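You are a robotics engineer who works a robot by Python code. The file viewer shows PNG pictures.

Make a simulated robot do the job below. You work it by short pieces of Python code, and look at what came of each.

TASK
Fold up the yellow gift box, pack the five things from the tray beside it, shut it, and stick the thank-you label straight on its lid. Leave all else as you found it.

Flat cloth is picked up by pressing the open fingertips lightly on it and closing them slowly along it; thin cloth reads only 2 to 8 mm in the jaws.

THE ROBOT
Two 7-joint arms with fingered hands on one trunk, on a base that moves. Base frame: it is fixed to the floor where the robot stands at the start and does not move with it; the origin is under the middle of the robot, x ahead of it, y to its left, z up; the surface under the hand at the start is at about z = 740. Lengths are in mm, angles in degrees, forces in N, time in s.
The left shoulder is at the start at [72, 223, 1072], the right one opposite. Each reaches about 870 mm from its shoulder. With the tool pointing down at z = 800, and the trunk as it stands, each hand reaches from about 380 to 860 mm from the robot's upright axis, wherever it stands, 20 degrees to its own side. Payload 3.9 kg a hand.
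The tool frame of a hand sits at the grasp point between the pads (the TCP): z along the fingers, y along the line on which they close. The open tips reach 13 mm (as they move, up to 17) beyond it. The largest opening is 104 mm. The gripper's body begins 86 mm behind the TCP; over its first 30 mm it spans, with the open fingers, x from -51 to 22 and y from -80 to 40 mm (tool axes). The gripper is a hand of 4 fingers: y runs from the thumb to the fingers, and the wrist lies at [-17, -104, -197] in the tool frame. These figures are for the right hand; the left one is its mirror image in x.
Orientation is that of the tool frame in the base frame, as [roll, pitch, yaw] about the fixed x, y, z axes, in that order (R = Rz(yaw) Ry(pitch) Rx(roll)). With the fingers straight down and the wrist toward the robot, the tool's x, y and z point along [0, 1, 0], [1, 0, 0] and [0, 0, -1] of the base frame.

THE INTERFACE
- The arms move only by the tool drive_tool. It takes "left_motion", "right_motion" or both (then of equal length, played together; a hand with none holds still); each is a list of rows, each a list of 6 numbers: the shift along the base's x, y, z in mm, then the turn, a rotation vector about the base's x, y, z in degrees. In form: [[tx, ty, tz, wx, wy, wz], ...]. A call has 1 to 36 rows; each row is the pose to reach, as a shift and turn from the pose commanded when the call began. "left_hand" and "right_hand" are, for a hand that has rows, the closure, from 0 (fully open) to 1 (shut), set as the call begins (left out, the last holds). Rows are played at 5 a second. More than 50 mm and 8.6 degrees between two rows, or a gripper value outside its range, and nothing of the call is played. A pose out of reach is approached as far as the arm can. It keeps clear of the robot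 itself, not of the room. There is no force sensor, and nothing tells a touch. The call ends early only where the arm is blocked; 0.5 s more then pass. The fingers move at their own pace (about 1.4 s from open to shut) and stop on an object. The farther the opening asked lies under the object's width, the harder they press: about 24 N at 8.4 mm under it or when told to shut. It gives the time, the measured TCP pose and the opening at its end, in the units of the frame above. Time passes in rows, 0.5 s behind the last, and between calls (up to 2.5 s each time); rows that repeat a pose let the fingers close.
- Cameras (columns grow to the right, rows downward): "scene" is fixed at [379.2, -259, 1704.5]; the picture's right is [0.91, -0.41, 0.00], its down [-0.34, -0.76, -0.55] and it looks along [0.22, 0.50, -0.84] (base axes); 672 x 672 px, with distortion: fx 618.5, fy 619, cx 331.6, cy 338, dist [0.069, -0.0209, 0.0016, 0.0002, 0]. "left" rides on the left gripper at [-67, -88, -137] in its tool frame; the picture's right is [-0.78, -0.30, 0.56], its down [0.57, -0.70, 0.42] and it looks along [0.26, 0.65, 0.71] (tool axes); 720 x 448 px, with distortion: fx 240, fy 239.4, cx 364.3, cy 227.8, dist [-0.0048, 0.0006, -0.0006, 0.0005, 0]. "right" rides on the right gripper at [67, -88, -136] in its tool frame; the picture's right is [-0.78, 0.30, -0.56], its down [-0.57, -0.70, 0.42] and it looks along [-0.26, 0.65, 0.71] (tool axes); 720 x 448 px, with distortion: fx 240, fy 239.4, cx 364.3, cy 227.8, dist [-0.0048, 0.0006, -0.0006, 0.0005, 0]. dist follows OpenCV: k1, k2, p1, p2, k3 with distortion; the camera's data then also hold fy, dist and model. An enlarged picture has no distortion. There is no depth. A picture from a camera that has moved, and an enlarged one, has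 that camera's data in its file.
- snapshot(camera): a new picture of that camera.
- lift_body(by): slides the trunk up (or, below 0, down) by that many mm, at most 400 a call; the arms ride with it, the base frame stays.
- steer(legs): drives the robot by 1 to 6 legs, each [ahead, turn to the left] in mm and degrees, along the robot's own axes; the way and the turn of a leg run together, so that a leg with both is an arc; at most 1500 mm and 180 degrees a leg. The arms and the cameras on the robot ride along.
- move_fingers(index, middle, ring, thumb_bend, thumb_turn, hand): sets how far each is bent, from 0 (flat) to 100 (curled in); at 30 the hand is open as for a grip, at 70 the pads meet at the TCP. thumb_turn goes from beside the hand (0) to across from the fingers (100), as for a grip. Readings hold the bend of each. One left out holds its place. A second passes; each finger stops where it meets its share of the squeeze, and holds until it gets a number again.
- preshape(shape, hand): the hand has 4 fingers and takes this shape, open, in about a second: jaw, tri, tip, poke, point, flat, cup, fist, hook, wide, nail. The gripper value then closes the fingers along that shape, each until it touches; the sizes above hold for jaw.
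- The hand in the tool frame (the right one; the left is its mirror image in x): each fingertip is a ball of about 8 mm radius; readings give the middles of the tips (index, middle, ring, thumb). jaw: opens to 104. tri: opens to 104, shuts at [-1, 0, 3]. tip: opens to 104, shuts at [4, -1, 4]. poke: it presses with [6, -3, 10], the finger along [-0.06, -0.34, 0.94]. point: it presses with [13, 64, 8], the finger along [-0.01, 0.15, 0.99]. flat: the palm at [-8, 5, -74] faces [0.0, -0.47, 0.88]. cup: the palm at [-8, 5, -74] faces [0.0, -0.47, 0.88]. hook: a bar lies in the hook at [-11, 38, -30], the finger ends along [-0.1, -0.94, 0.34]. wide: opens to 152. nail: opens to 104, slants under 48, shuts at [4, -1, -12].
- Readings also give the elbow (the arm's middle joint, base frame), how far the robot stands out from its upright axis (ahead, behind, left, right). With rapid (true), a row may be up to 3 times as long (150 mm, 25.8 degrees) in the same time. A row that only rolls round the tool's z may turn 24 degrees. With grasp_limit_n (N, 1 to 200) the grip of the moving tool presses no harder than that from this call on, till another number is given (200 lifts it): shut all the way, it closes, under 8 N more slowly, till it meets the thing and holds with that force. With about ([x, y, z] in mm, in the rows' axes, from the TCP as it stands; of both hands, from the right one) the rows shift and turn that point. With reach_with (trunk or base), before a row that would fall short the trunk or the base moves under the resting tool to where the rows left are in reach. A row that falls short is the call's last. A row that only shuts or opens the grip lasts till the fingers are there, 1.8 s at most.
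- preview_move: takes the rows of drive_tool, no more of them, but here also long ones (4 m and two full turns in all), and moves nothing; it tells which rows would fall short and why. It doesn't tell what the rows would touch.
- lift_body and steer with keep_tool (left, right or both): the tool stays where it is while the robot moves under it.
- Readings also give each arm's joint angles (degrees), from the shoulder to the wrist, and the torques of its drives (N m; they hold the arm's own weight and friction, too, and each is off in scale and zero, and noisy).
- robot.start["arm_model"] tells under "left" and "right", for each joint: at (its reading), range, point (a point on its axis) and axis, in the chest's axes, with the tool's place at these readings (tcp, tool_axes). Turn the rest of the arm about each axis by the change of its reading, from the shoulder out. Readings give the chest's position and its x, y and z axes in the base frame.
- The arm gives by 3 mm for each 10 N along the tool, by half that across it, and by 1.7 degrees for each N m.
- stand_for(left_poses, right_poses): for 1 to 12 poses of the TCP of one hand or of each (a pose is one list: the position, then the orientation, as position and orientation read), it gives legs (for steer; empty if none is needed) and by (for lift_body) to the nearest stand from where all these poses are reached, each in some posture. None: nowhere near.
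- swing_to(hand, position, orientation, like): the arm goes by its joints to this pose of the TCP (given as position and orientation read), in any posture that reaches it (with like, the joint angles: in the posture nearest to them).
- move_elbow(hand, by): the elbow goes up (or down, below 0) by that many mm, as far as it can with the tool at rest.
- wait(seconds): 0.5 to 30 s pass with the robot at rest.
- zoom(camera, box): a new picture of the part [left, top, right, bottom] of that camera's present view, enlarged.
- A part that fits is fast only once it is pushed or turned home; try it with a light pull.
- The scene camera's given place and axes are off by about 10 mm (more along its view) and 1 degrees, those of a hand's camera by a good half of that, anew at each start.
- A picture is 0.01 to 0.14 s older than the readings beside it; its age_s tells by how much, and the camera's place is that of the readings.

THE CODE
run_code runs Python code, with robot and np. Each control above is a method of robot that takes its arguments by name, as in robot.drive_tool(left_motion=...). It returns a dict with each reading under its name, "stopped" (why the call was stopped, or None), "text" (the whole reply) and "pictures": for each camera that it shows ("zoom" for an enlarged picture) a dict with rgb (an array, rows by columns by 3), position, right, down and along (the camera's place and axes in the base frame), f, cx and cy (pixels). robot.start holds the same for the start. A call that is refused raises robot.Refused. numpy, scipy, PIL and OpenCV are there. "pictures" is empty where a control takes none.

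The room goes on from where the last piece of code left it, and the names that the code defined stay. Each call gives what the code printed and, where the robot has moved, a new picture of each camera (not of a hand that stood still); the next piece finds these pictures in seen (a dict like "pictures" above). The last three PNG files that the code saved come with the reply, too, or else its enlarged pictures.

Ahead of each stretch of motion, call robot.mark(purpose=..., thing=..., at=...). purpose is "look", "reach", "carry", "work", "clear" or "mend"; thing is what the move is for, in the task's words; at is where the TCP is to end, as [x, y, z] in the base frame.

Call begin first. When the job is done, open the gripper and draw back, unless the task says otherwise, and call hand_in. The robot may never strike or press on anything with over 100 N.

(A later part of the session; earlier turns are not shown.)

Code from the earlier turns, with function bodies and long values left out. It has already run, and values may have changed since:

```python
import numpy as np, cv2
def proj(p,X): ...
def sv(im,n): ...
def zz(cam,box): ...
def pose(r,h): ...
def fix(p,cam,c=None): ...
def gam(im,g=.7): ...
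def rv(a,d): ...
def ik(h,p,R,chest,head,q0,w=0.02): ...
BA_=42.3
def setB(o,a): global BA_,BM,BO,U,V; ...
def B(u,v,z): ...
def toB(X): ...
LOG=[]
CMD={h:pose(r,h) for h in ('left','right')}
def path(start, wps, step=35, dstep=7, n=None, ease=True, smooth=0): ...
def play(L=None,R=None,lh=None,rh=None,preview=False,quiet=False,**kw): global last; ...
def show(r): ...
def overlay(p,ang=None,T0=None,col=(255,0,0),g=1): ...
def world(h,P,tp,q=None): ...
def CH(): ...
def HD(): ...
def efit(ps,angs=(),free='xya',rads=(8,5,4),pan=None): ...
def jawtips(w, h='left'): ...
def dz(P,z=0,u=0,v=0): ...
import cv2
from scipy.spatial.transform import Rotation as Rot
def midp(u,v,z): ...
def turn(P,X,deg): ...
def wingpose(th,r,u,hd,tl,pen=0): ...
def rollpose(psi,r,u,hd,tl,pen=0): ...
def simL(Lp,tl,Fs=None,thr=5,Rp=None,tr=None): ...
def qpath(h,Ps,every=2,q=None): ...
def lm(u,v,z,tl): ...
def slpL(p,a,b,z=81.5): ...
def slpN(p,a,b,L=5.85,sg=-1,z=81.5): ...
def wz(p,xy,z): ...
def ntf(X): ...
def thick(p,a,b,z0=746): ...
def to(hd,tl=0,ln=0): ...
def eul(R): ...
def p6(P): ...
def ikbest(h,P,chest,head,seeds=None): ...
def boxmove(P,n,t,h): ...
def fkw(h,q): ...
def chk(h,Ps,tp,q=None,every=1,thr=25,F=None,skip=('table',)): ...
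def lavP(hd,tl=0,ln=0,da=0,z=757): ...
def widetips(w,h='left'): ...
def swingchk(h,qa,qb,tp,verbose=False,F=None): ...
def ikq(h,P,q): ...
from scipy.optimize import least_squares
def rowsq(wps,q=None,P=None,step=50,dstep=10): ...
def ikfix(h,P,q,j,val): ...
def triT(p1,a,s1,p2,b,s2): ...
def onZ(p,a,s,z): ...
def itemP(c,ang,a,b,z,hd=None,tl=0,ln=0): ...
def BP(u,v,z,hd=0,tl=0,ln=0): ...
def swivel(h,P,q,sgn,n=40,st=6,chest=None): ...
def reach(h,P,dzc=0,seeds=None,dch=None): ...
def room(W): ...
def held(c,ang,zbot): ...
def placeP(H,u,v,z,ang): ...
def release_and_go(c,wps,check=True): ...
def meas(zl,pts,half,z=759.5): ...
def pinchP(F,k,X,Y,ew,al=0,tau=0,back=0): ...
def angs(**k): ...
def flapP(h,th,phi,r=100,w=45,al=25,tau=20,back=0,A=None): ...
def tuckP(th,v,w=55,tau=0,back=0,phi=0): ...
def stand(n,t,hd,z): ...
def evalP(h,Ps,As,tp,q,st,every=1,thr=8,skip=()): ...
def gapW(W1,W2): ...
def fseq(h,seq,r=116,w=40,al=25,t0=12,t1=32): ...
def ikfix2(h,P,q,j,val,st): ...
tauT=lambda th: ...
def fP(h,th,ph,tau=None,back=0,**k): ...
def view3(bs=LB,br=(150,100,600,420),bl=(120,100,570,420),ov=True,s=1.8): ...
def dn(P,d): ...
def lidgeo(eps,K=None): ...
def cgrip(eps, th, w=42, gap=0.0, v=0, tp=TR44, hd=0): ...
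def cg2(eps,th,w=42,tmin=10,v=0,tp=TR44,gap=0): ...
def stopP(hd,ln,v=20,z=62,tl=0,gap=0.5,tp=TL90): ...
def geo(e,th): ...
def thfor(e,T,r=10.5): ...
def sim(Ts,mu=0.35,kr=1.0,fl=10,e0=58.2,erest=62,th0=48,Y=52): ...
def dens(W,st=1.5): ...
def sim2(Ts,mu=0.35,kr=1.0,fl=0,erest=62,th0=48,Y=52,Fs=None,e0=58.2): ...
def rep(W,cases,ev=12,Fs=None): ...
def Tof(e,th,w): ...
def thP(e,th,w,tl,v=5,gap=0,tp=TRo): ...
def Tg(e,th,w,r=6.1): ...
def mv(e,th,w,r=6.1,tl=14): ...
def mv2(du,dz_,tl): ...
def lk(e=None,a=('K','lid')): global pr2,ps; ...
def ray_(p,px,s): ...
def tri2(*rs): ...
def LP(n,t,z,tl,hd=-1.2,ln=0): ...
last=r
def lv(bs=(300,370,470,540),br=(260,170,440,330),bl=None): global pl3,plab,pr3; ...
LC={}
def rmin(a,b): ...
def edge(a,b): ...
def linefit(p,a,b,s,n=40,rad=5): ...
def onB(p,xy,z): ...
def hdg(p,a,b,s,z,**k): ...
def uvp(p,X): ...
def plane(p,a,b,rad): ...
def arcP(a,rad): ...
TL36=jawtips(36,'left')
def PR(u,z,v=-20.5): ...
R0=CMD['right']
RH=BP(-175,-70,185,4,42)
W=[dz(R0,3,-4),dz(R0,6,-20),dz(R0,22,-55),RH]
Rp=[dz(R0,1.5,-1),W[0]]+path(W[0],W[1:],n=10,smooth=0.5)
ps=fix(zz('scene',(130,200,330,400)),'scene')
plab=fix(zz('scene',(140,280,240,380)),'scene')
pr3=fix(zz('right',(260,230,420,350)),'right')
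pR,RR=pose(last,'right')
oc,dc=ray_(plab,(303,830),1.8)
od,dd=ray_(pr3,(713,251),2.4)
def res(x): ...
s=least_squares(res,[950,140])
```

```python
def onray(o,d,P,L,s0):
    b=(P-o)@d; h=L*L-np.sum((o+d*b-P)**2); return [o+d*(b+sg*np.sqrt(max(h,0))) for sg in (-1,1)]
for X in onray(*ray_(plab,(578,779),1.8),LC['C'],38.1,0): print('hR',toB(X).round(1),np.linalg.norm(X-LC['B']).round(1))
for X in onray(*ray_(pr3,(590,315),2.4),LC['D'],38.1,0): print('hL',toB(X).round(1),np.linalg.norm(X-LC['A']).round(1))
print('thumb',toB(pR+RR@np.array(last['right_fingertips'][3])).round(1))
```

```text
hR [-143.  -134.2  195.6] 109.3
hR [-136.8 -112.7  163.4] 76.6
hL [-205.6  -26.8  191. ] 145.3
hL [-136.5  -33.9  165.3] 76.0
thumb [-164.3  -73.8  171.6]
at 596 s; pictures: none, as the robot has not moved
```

```python
pc,Rc=CMD['right']
Gw=B(-136.7,-73.3,164.3); Fw=(LC['A']+LC['B'])/2
G_t=Rc.T@(Gw-pc); far_t=Rc.T@(Fw-pc)
E=0.7*(LC['A']-LC['B'])+0.3*(LC['D']-LC['C']); E/=np.linalg.norm(E)
Q=rmin(E,BM[:,1]); Rn=Q@Rc; print(np.degrees(Rot.from_matrix(Q).as_rotvec()@BM),(Rn@(far_t-G_t))@BM)
HV=(B(57,-20,97)-Rn@far_t,Rn)
def layP(a,da,Ft,Rn):
    R=rv(BM[:,1],da)@Rn; dv=((Rn@(far_t-G_t))@BM)[1]
    G=Ft-BM@np.array([76.2*np.cos(np.radians(a)),dv,-76.2*np.sin(np.radians(a))]); return (G-R@G_t,R)
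TT1=np.array(last['right_fingertips']); TT1[2]=TT1[1]+[-19,0,-4]
PE=layP(-1.5,8,B(57.5,-20,82),Rn); print(toB(HV[0]).round(1),toB(PE[0]).round(1),[toB(PE[0]+PE[1]@t).round(1).tolist() for t in TT1])
LH=BP(55,50,138,-85)
Rp=path(CMD['right'],[dz(HV,8,-60,-12),HV],n=9,smooth=1)
q=chk('right',Rp+[PE],TT1,every=3)
WR=world('right',PE,TT1,q)
for u in (14,18,22,26,30):
    print(u,gapW(world('left',BP(u,-19,88,-85),TL36,last['left_joint angles']*1 if False else None),WR))
print(gapW(world('left',LH,TL36),world('right',HV,TT1)))
print([toB(P[0]+P[1]@far_t).round().tolist() for P in Rp])
```

```text
[-2.2  -0.    0.52] [ 50.3    1.75 -57.36]
[-12.  -18.2 174.9] [-34.3 -18.2 103. ] [[-20.5, -8.4, 107.3], [-18.4, -26.6, 108.6], [-18.9, -45.6, 112.4], [-47.5, -20.5, 89.8]]
0 [14, 36, -81, 122, -61, -80, 90] e0 wallL 616(cam) wallB 489(midM) low 158(j6) []
3 [19, 30, -77, 114, -54, -77, 88] e0 wallL 591(cam) wallB 436(midM) low 158(j6) []
6 [25, 26, -73, 105, -49, -72, 88] e0 wallL 571(cam) wallB 378(midM) low 153(j6) []
9 [24, 23, -74, 96, -44, -68, 92] e0 wallL 566(cam) wallB 372(midM) low 84(thT) [('lid/thT', 3.1), ('lid/thM', 10.5), ('F/thM', 11.3), ('F/thT', 12.3)]
14 (3, 'idxP', 'ringM')
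18 (7, 'idxP', 'ringM')
22 (11, 'idxP', 'ringM')
26 (15, 'idxP', 'ringM')
30 (19, 'idxP', 'ringM')
(36, 'idxP', 'idxM')
[[-79.0, -66.0, 107.0], [-64.0, -60.0, 106.0], [-45.0, -51.0, 106.0], [-26.0, -43.0, 105.0], [-7.0, -36.0, 104.0], [13.0, -30.0, 103.0], [33.0, -25.0, 100.0], [49.0, -22.0, 98.0], [57.0, -20.0, 97.0]]
at 596 s; pictures: none, as the robot has not moved
```

```python
Lp=path(CMD['left'],[dz(CMD['left'],22,0,4),LH],n=6,smooth=0.6)
robot.mark(purpose='mend',thing='thank-you label',at=HV[0].round().tolist())
r=play(L=Lp,R=Rp)
pS=fix(zz('scene',(215,225,320,330)),'scene'); pQ=fix(zz('right',(210,220,400,380)),'right')
pR,RR=CMD['right']; Ef=pR+RR@far_t
ims={id(pS):pS['rgb'].copy(),id(pQ):pQ['rgb'].copy()}
for p in (pS,pQ):
    for sgn in (1,-1): cv2.circle(ims[id(p)],tuple(np.round(proj(p,Ef+BM[:,1]*38.1*sgn)[0]).astype(int).tolist()),2,(255,0,0),-1)
sv(cv2.resize(ims[id(pS)],None,fx=1.6,fy=1.6,interpolation=cv2.INTER_CUBIC),'a.png'); sv(cv2.resize(ims[id(pQ)],None,fx=1.8,fy=1.8,interpolation=cv2.INTER_CUBIC),'b.png')
```

```text
t=598.5 stopped=None base=[-7.0, 227.2, 14.3] chest=[-6.2, 224.6, 1225.5]
 left B[ 56.81  49.11 138.4 ] w=36.7 bend=[56.0, 56.0, 56.0, 55.0, 100.0] q=[52, 49, -54, 84, 98, -62, -51] elbow=[191.2, 673.8, 1132.5]
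 right B[-11.44 -18.53 175.5 ] w=17.3 bend=[64.0, 64.0, 95.0, 62.0, 100.0] q=[27, 24, -71, 101, -46, -70, 88] elbow=[280.7, -13.1, 985.5]
   left err [ 1.81 -0.89  0.4 ] [-0.09 -0.11 -0.08] tips [[49.5, 22.9, 134.3], [69.3, 23.8, 134.5], [91.2, 25.0, 138.9], [54.9, 76.3, 135.5]]
   right err [ 0.54 -0.36  0.57] [0.26 0.34 0.2 ] tips [[1.6, -8.8, 181.7], [3.6, -26.9, 183.2], [-49.9, -51.1, 212.4], [-24.3, -21.5, 159.6]]
at 599 s; pictures: scene, right, left, a.png, b.png
```

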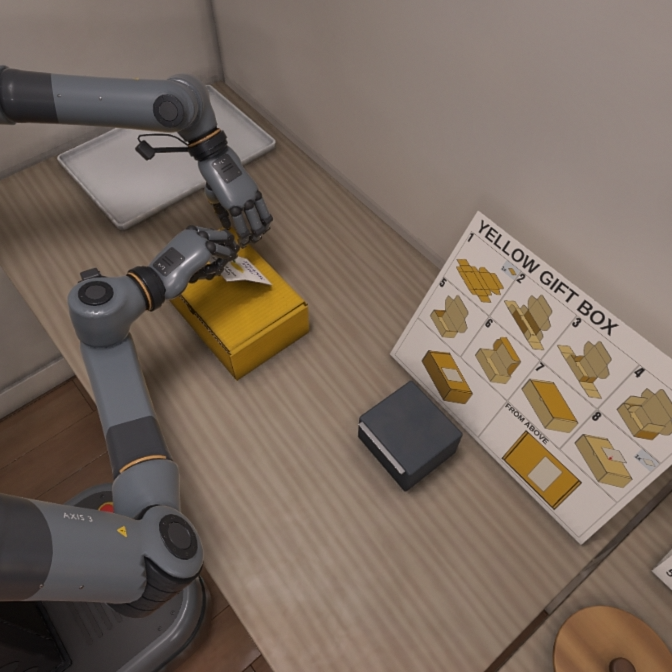

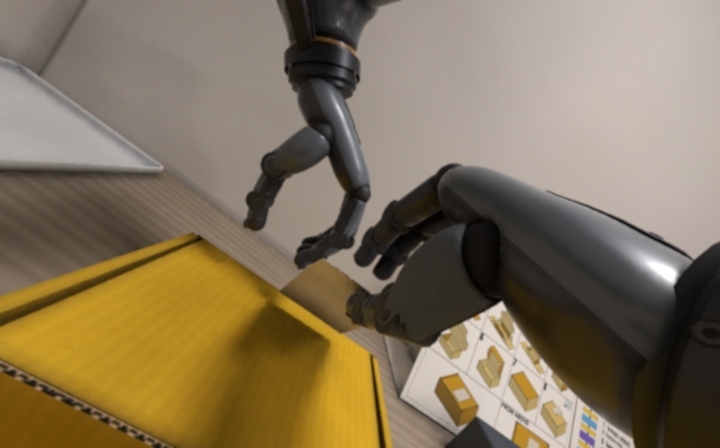

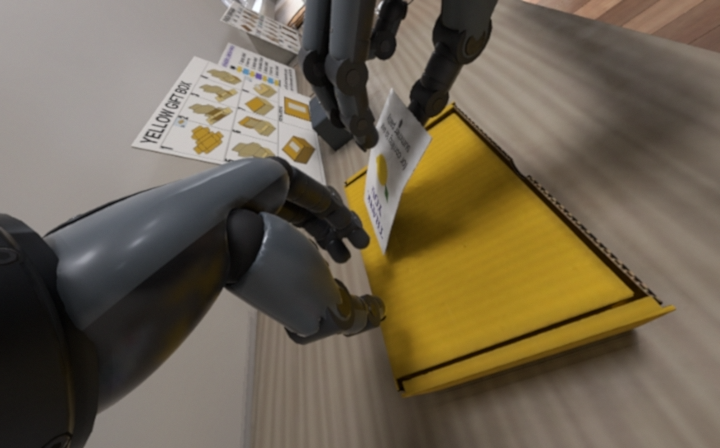

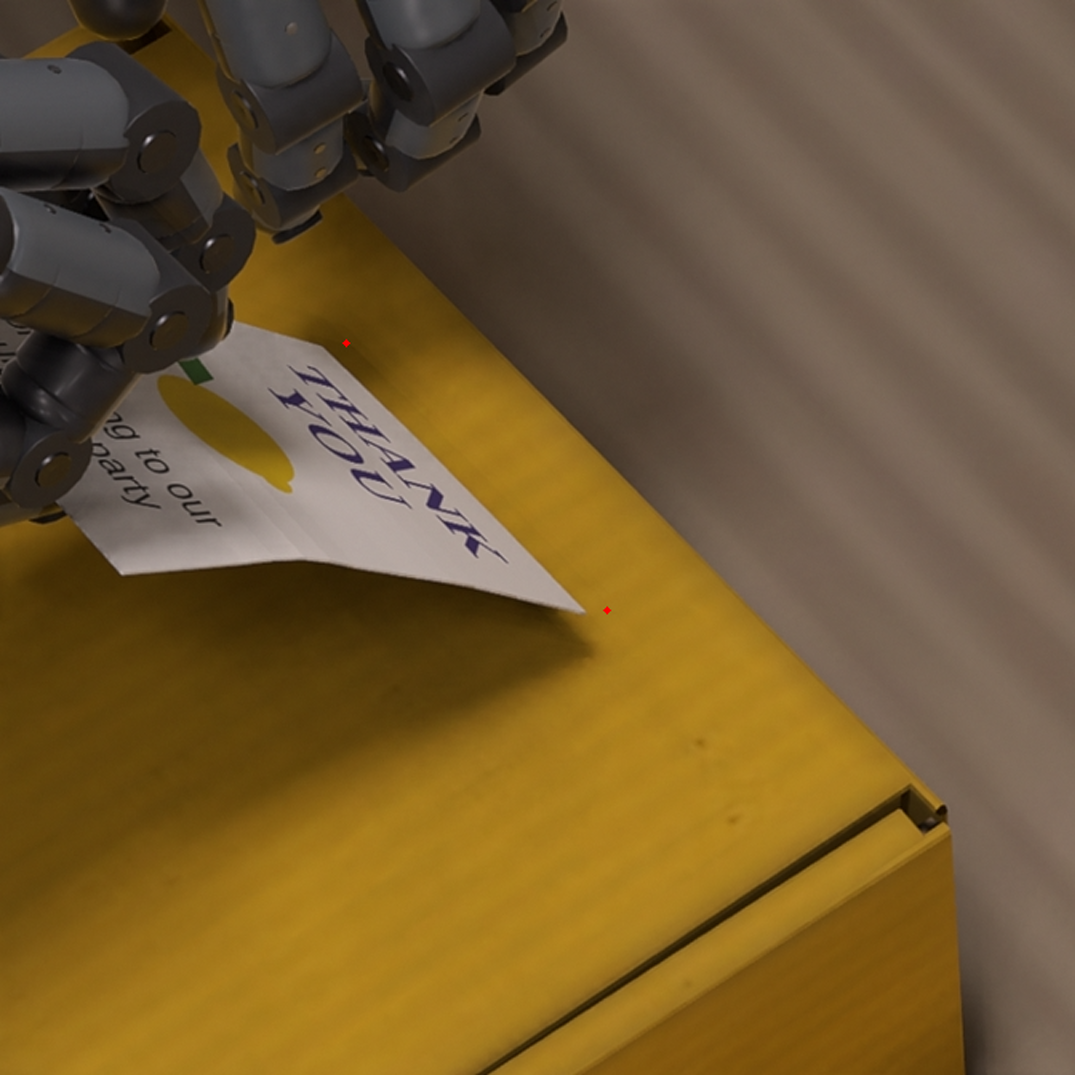

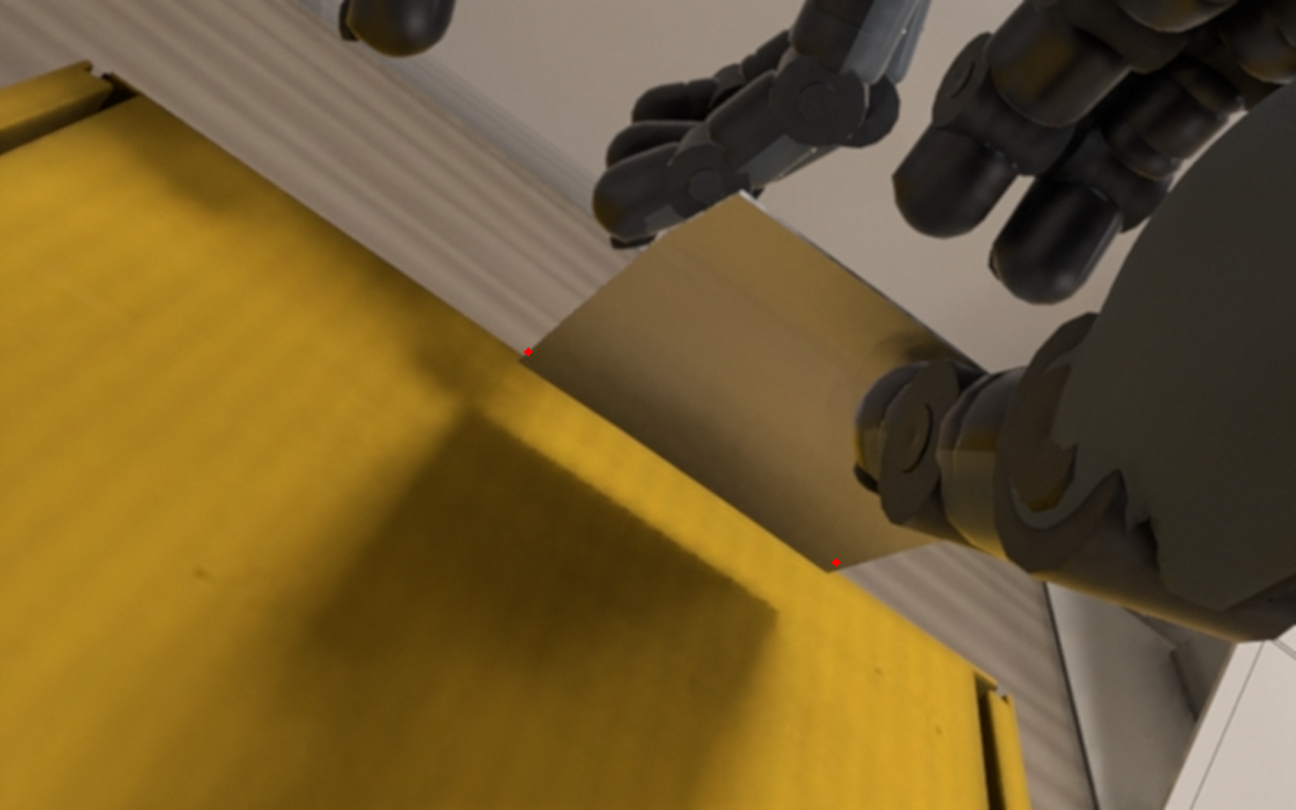

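```python
for nm,a,b in (('A',(322,344),(518,360)),('B',(586,613),(829,573))):
    X,e=tri2(ray_(pS,a,1.6),ray_(pQ,b,1.8)); LC[nm]=X; print(nm,toB(X).round(1),e)
print(edge(LC['A'],LC['B']))
out={}
for nm,(s1,s2) in (('label',(((322,344),(586,613)),((518,360),(829,573)))),('back',(((370,222),(900,775)),((160,108),(500,343))))):
    ns=[plane(p,(np.array(s[0])+.5)/k-.5,(np.array(s[1])+.5)/k-.5,4) for p,s,k in ((pS,s1,1.6),(pQ,s2,1.8))]
    d=np.cross(ns[0][0],ns[1][0])@BM; d*=np.sign(d[1])/np.linalg.norm(d); out[nm]=d; print(nm,'heading %.2f roll %.2f'%(np.degrees(np.arctan2(-d[0],d[1])),np.degrees(np.arcsin(d[2]))),[round(n[3],2) for n in ns])
print('back edge',hdg(pS,(370,222),(900,775),1.6,82.3,rad=4))
```

```text
A [53.  19.2 97.3] [0.8, 0.8]
B [ 53.6 -56.8  96.7] [0.5, 0.5]
len 76.0 heading 0.49 roll 0.41
label heading 0.44 roll 0.23 [0.24, 0.2]
back heading -0.39 roll -0.16 [0.06, 0.04]
back edge (array([83.3, 49.9]), array([  81.5, -107.7]), -0.65, 0.31)
at 599 s; pictures: none, as the robot has not moved
```

```python
pc,Rc=CMD['right']; Ff=pc+Rc@far_t
Q=rmin(BM@out['label'],BM@out['back']); Rn=Q@Rc
Ft=Ff+BM@np.array([4.2,-1.2,-15.0])
W=[layP(a,da,Ft,Rn) for a,da in ((48.7,0),(40,1),(30,2.5),(20,4),(10,6),(3,7.5),(-1.3,8))]
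for P in W: print(toB(P[0]).round(1))
Rp=path(CMD['right'],W[:1],n=3,ease=False)+path(W[0],W[1:-1],n=9,ease=False)+[W[-1]]
robot.mark(purpose='mend',thing='thank-you label',at=W[-1][0].round().tolist())
r=play(R=Rp)
lv(bs=(160,225,310,375),br=(230,150,450,350),bl=(330,100,560,300))
```

```text
[ -7.7 -17.8 159.8]
[-15.4 -17.8 151.9]
[-22.5 -17.8 141.4]
[-27.6 -17.8 129.9]
[-30.2 -17.8 117.6]
[-30.7 -17.8 108.8]
[-30.6 -17.8 103.2]
t=601.6 stopped=None base=[-7.0, 227.2, 14.3] chest=[-6.1, 224.8, 1226.0]
 left B[ 56.87  49.31 138.2 ] w=36.7 bend=[56.0, 56.0, 56.0, 55.0, 100.0] q=[52, 49, -54, 84, 98, -62, -52] elbow=[191.2, 673.8, 1132.5]
 right B[-29.49 -17.15 103.1 ] w=17.3 bend=[64.0, 64.0, 95.0, 62.0, 100.0] q=[24, 22, -73, 95, -44, -68, 91] elbow=[265.2, -10.6, 977.3]
   left err [ 1.87 -0.69  0.2 ] [-0.09 -0.11 -0.08] tips [[49.6, 23.1, 134.1], [69.4, 24.0, 134.3], [91.3, 25.2, 138.7], [54.9, 76.5, 135.3]]
   right err [ 1.08  0.7  -0.11] [-0.14 -0.11  0.03] tips [[-15.6, -7.5, 107.3], [-13.7, -25.7, 108.9], [-63.2, -48.5, 145.3], [-45.2, -18.9, 89.4]]
at 602 s; pictures: scene, right, b.png, a.png, c.png
```

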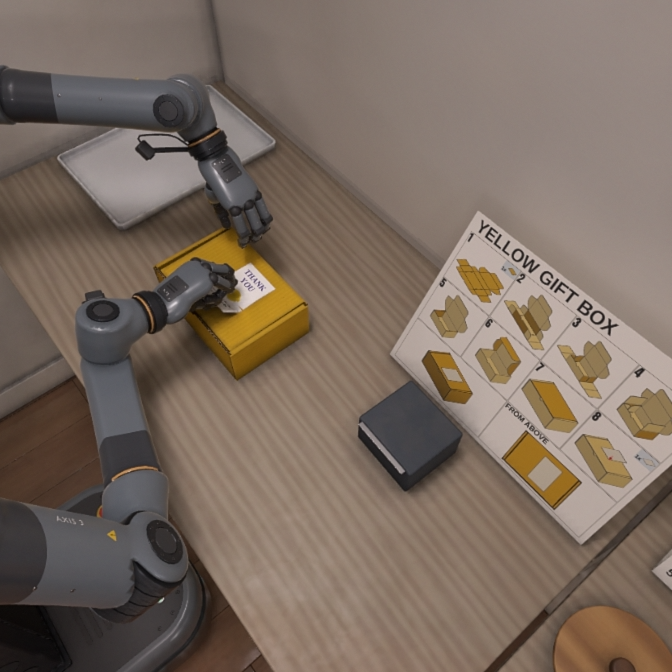

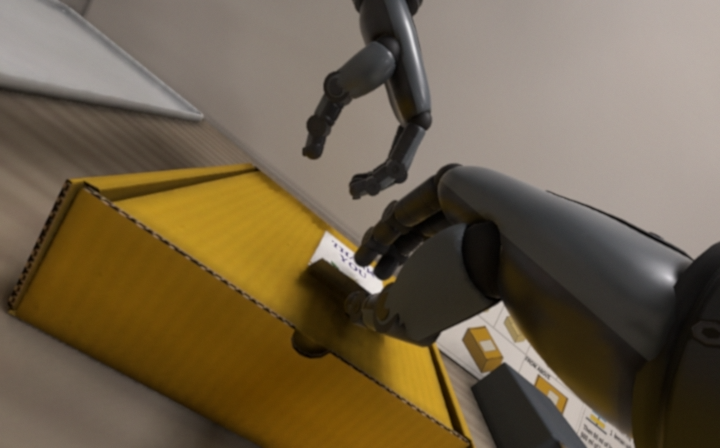

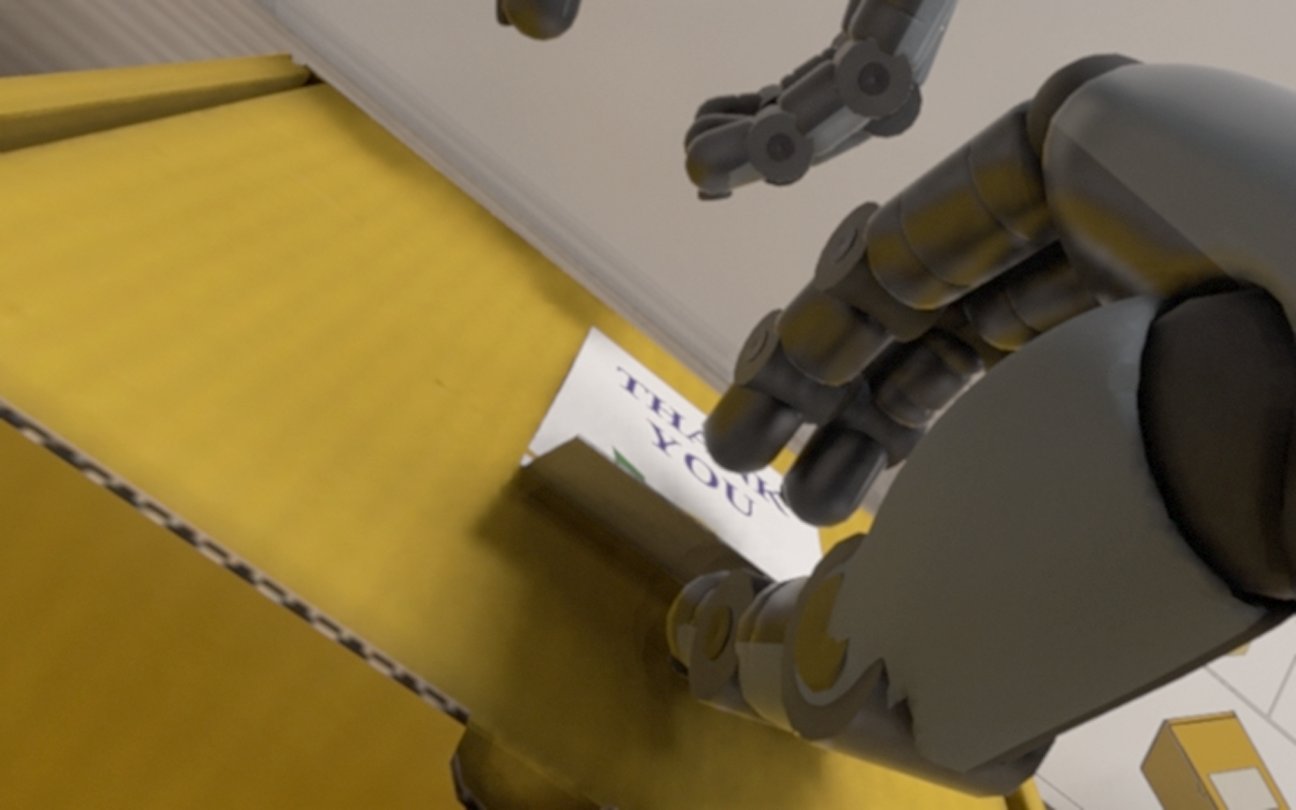

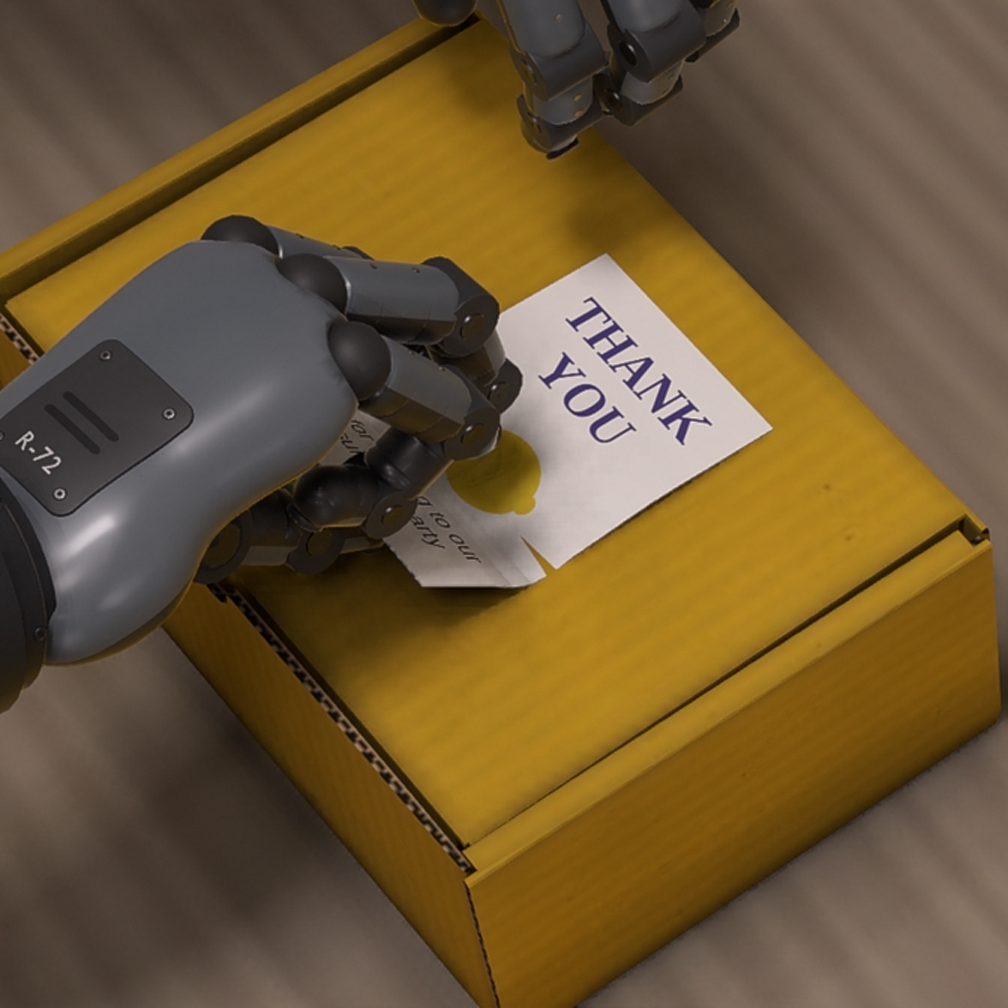

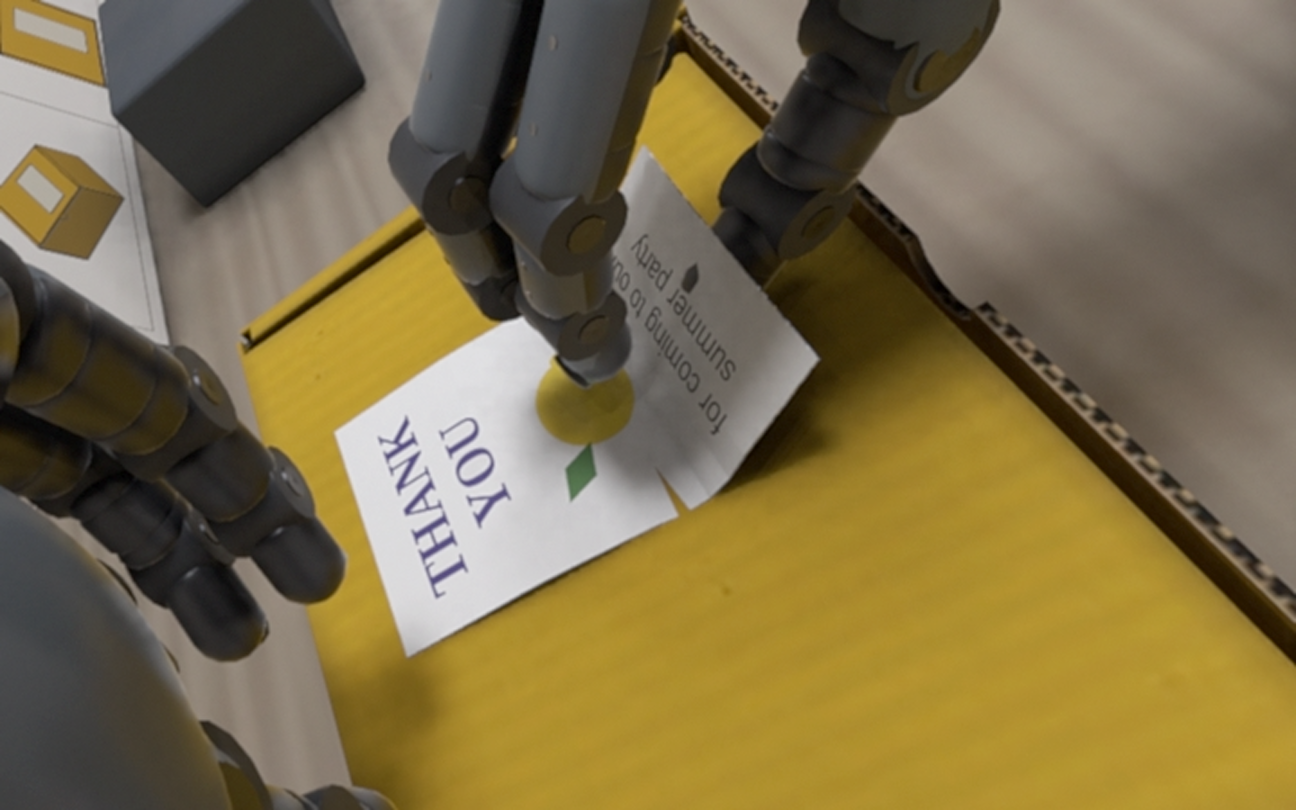

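```python
print('label far',hdg(plab,(607,253),(773,428),1.5,82.3,rad=4))
print('box back',hdg(plab,(600,135),(955,500),1.5,82.3,rad=4))
print('label right',hdg(plab,(773,428),(560,566),1.5,81,rad=4))
print('Lcam far',hdg(pl3,(335,433),(408,657),1.8,82.3,rad=4),'left',hdg(pl3,(408,657),(672,520),1.8,81,rad=4),'back',hdg(pl3,(310,620),(352,780),1.8,82.3,rad=4))
```

```text
label far (array([59.7, 19.2]), array([ 59. , -56.7]), -0.58, 0.03)
box back (array([83. , 54.9]), array([  82.1, -105.1]), -0.33, 0.1)
label right (array([ 59.6, -55.4]), array([ -8.8, -56. ]), 0.48, 0.51)
Lcam far (array([ 59.9, -56.1]), array([60.3, 19.7]), -0.32, 0.04) left (array([60.5, 18.5]), array([-7.1, 20.1]), -1.35, 0.35) back (array([83.1, -4.3]), array([83.1, 40.8]), 0.02, 0.05)
at 602 s; pictures: none, as the robot has not moved
```

```python
def PR(u,z,v=-17.5): return BP(u,v,z,-85,1.2)
U=22.5
Lp=path(CMD['left'],[PR(38,122,0),PR(U+2,106),PR(U,97)],n=7,smooth=0.6)+[PR(U,92.5),PR(U,88.5),PR(U,85.5),PR(U,84),PR(U,84),PR(U,84)]
q=np.array(last['left_joint angles'],float); WR=world('right',CMD['right'],np.array(last['right_fingertips']),last['right_joint angles'])
g=[]
for P in Lp[::2]:
    q,e=ik('left',P[0],P[1],CH(),HD(),q); g.append(gapW(world('left',P,TL36,q),WR))
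print(g)
assert min(x[0] for x in g)>=5
robot.mark(purpose='work',thing='thank-you label',at=Lp[-1][0].round().tolist())
r=play(L=Lp)
print(r['left_fingertips'],r['left_joint torques'])
lv(bs=(160,225,310,375),br=(230,150,450,350),bl=(300,130,560,370))
```

```text
[(50, 'idxT', 'idxM'), (30, 'idxM', 'midM'), (18, 'idxM', 'midM'), (17, 'idxM', 'midM'), (14, 'palm', 'midP'), (11, 'palm', 'midP'), (11, 'palm', 'midP')]
t=604.5 stopped=None base=[-7.0, 227.2, 14.3] chest=[-7.2, 223.9, 1227.8]
 left B[ 24.26 -18.91  92.7 ] w=35.6 bend=[56.0, 56.0, 56.0, 57.0, 100.0] q=[49, 42, -58, 88, 89, -55, -44] elbow=[194.5, 655.9, 1100.8]
 right B[-28.78 -16.41 104.8 ] w=16.8 bend=[64.0, 64.0, 95.0, 62.0, 100.0] q=[24, 22, -73, 95, -44, -68, 91] elbow=[262.5, -14.1, 977.4]
   left err [ 1.76 -1.41  8.7 ] [ 0.31 -0.07 -0.28] tips [[16.9, -45.2, 89.0], [36.7, -44.3, 89.1], [58.6, -43.2, 93.6], [22.4, 8.3, 89.4]]
   right err [1.79 1.44 1.59] [-0.12 -0.31  0.03] tips [[-14.9, -6.8, 109.1], [-13.0, -25.0, 110.6], [-62.7, -47.8, 146.9], [-44.5, -18.2, 91.0]]
[[-9.5, 25.5, 4.1], [10.3, 26.3, 4.0], [32.2, 27.0, -0.4], [0.4, -27.3, 2.9]] [9.83, 4.07, 3.66, 1.2, -0.5, -0.03, -0.2]
at 604 s; pictures: scene, left, b.png, a.png, c.png
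```

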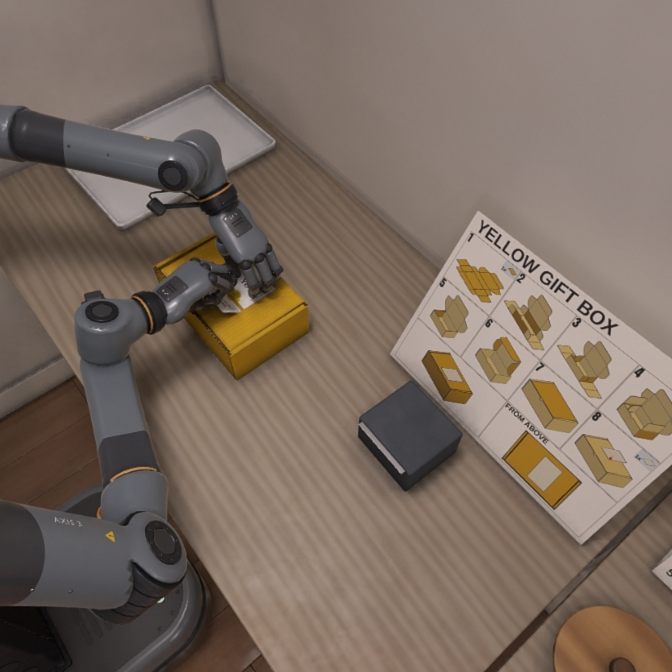

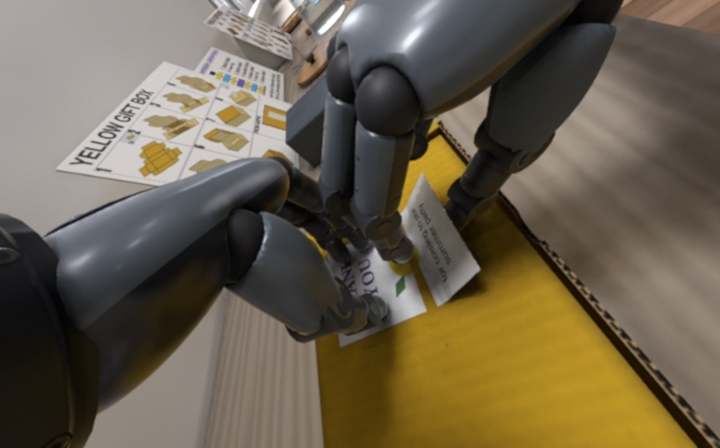

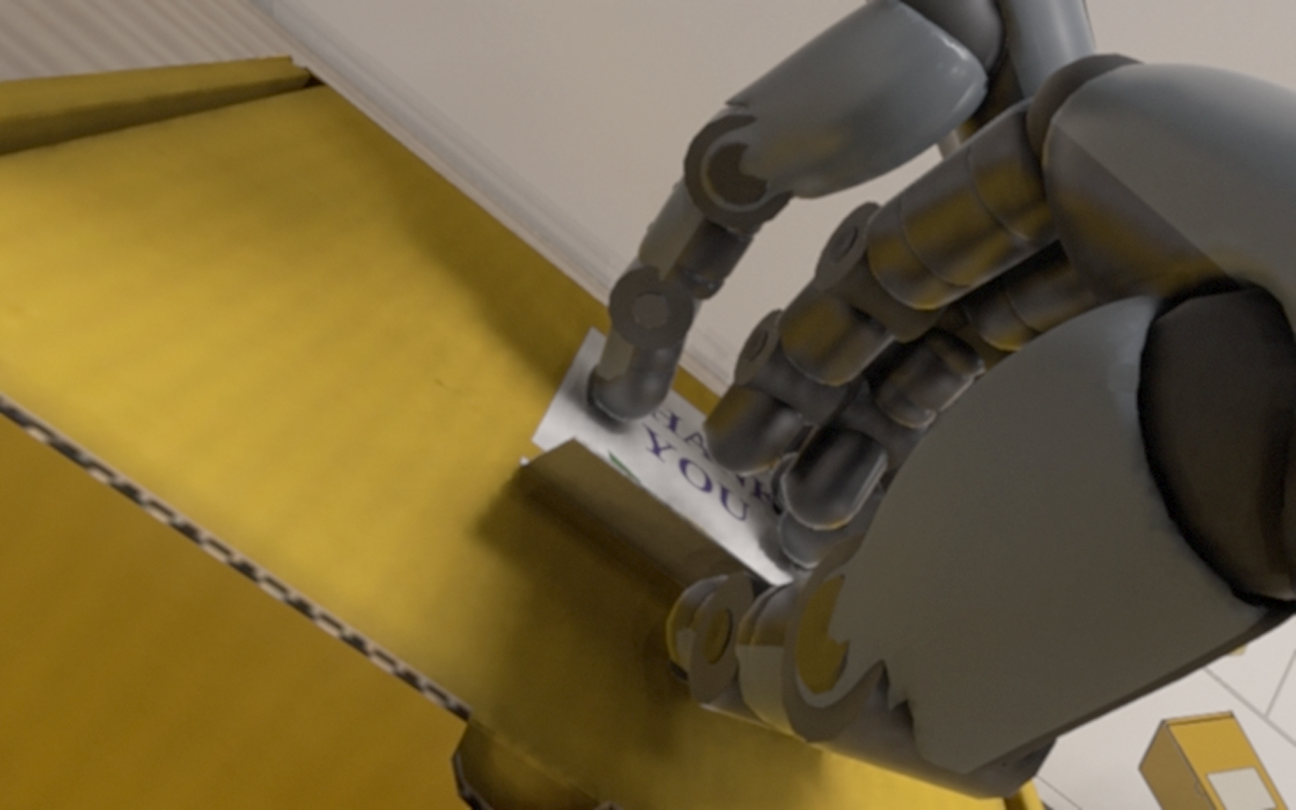

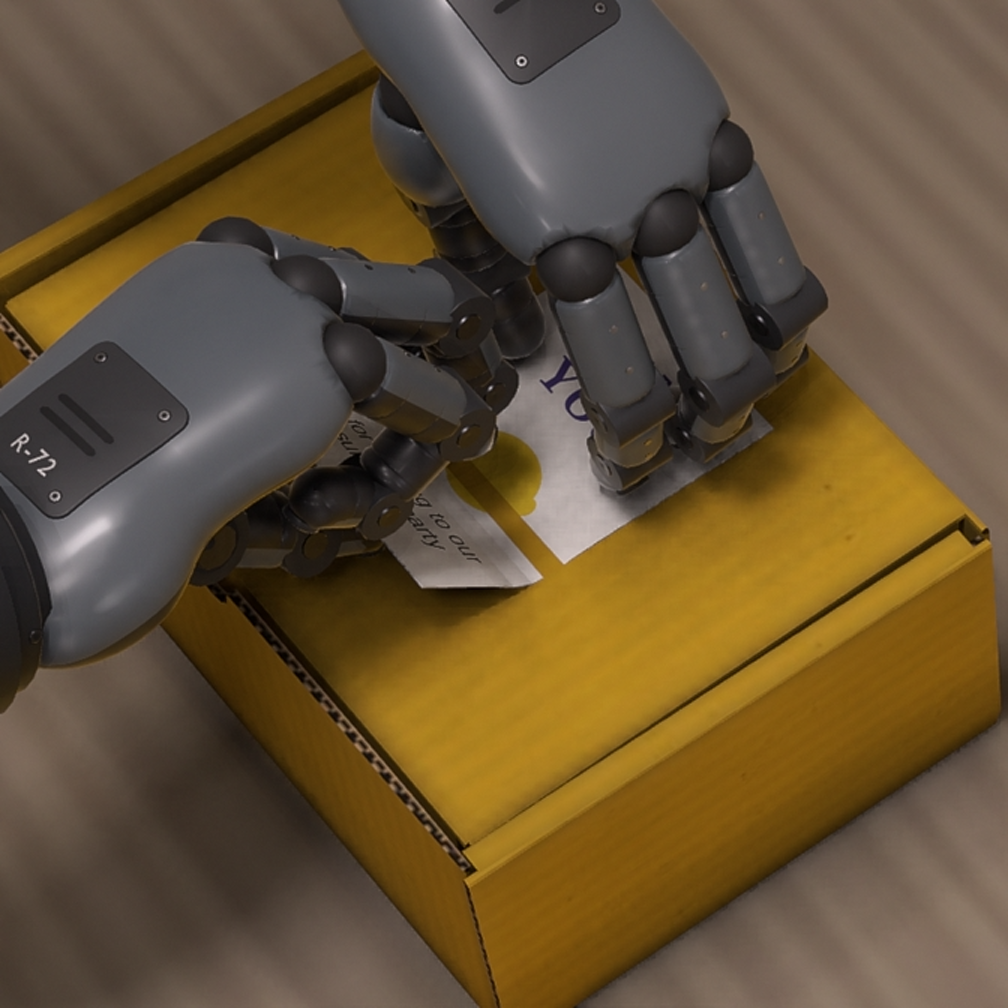

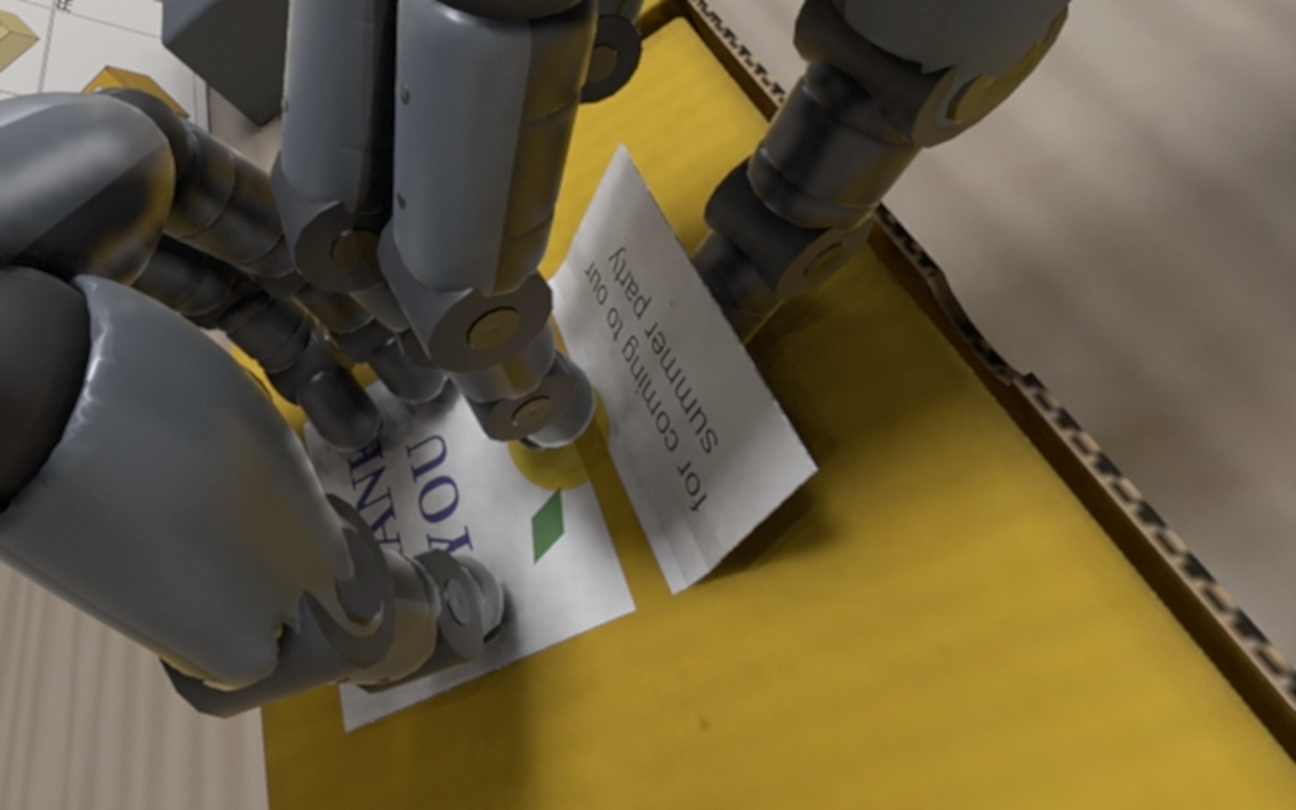

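```python
R0=CMD['right']; W=[dz(R0,1,-14)]
robot.mark(purpose='clear',thing='thank-you label',at=W[-1][0].round().tolist())
r=play(R=path(R0,W,n=4,ease=False))
print(r['right_fingertips'],r['right_joint torques'],LOG[-2]['right_joint torques'])
lv(bs=(160,225,310,375),br=(230,150,450,350),bl=(300,130,560,370))
```

```text
t=606.3 stopped=None base=[-7.0, 227.2, 14.3] chest=[-7.3, 224.0, 1227.7]
 left B[ 25.64 -19.17  92.  ] w=38.3 bend=[56.0, 56.0, 56.0, 54.0, 100.0] q=[49, 42, -58, 88, 89, -54, -44] elbow=[194.5, 655.9, 1100.8]
 right B[-42.87 -18.04 105.  ] w=14.5 bend=[64.0, 64.0, 95.0, 64.0, 100.0] q=[23, 22, -74, 97, -45, -69, 90] elbow=[257.5, -15.1, 975.0]
   left err [ 3.14 -1.67  8.  ] [ 0.21 -0.08 -0.28] tips [[18.3, -45.4, 88.3], [38.1, -44.6, 88.5], [59.9, -43.4, 92.9], [22.8, 7.5, 89.1]]
   right err [ 1.7  -0.2   0.79] [-0.12 -0.31  0.03] tips [[-29.0, -8.4, 109.3], [-27.1, -26.6, 110.8], [-76.8, -49.5, 147.1], [-55.3, -19.7, 92.8]]
[[8.3, 14.7, 4.4], [-10.0, 15.5, 3.9], [-30.1, -7.1, -54.3], [-0.2, -17.2, 3.1]] [11.01, -2.51, 5.25, 7.29, -1.22, -0.07, 0.1] [10.94, -1.37, 5.49, 8.13, -1.34, -0.21, 0.12]
at 606 s; pictures: scene, right, b.png, a.png, c.png
```

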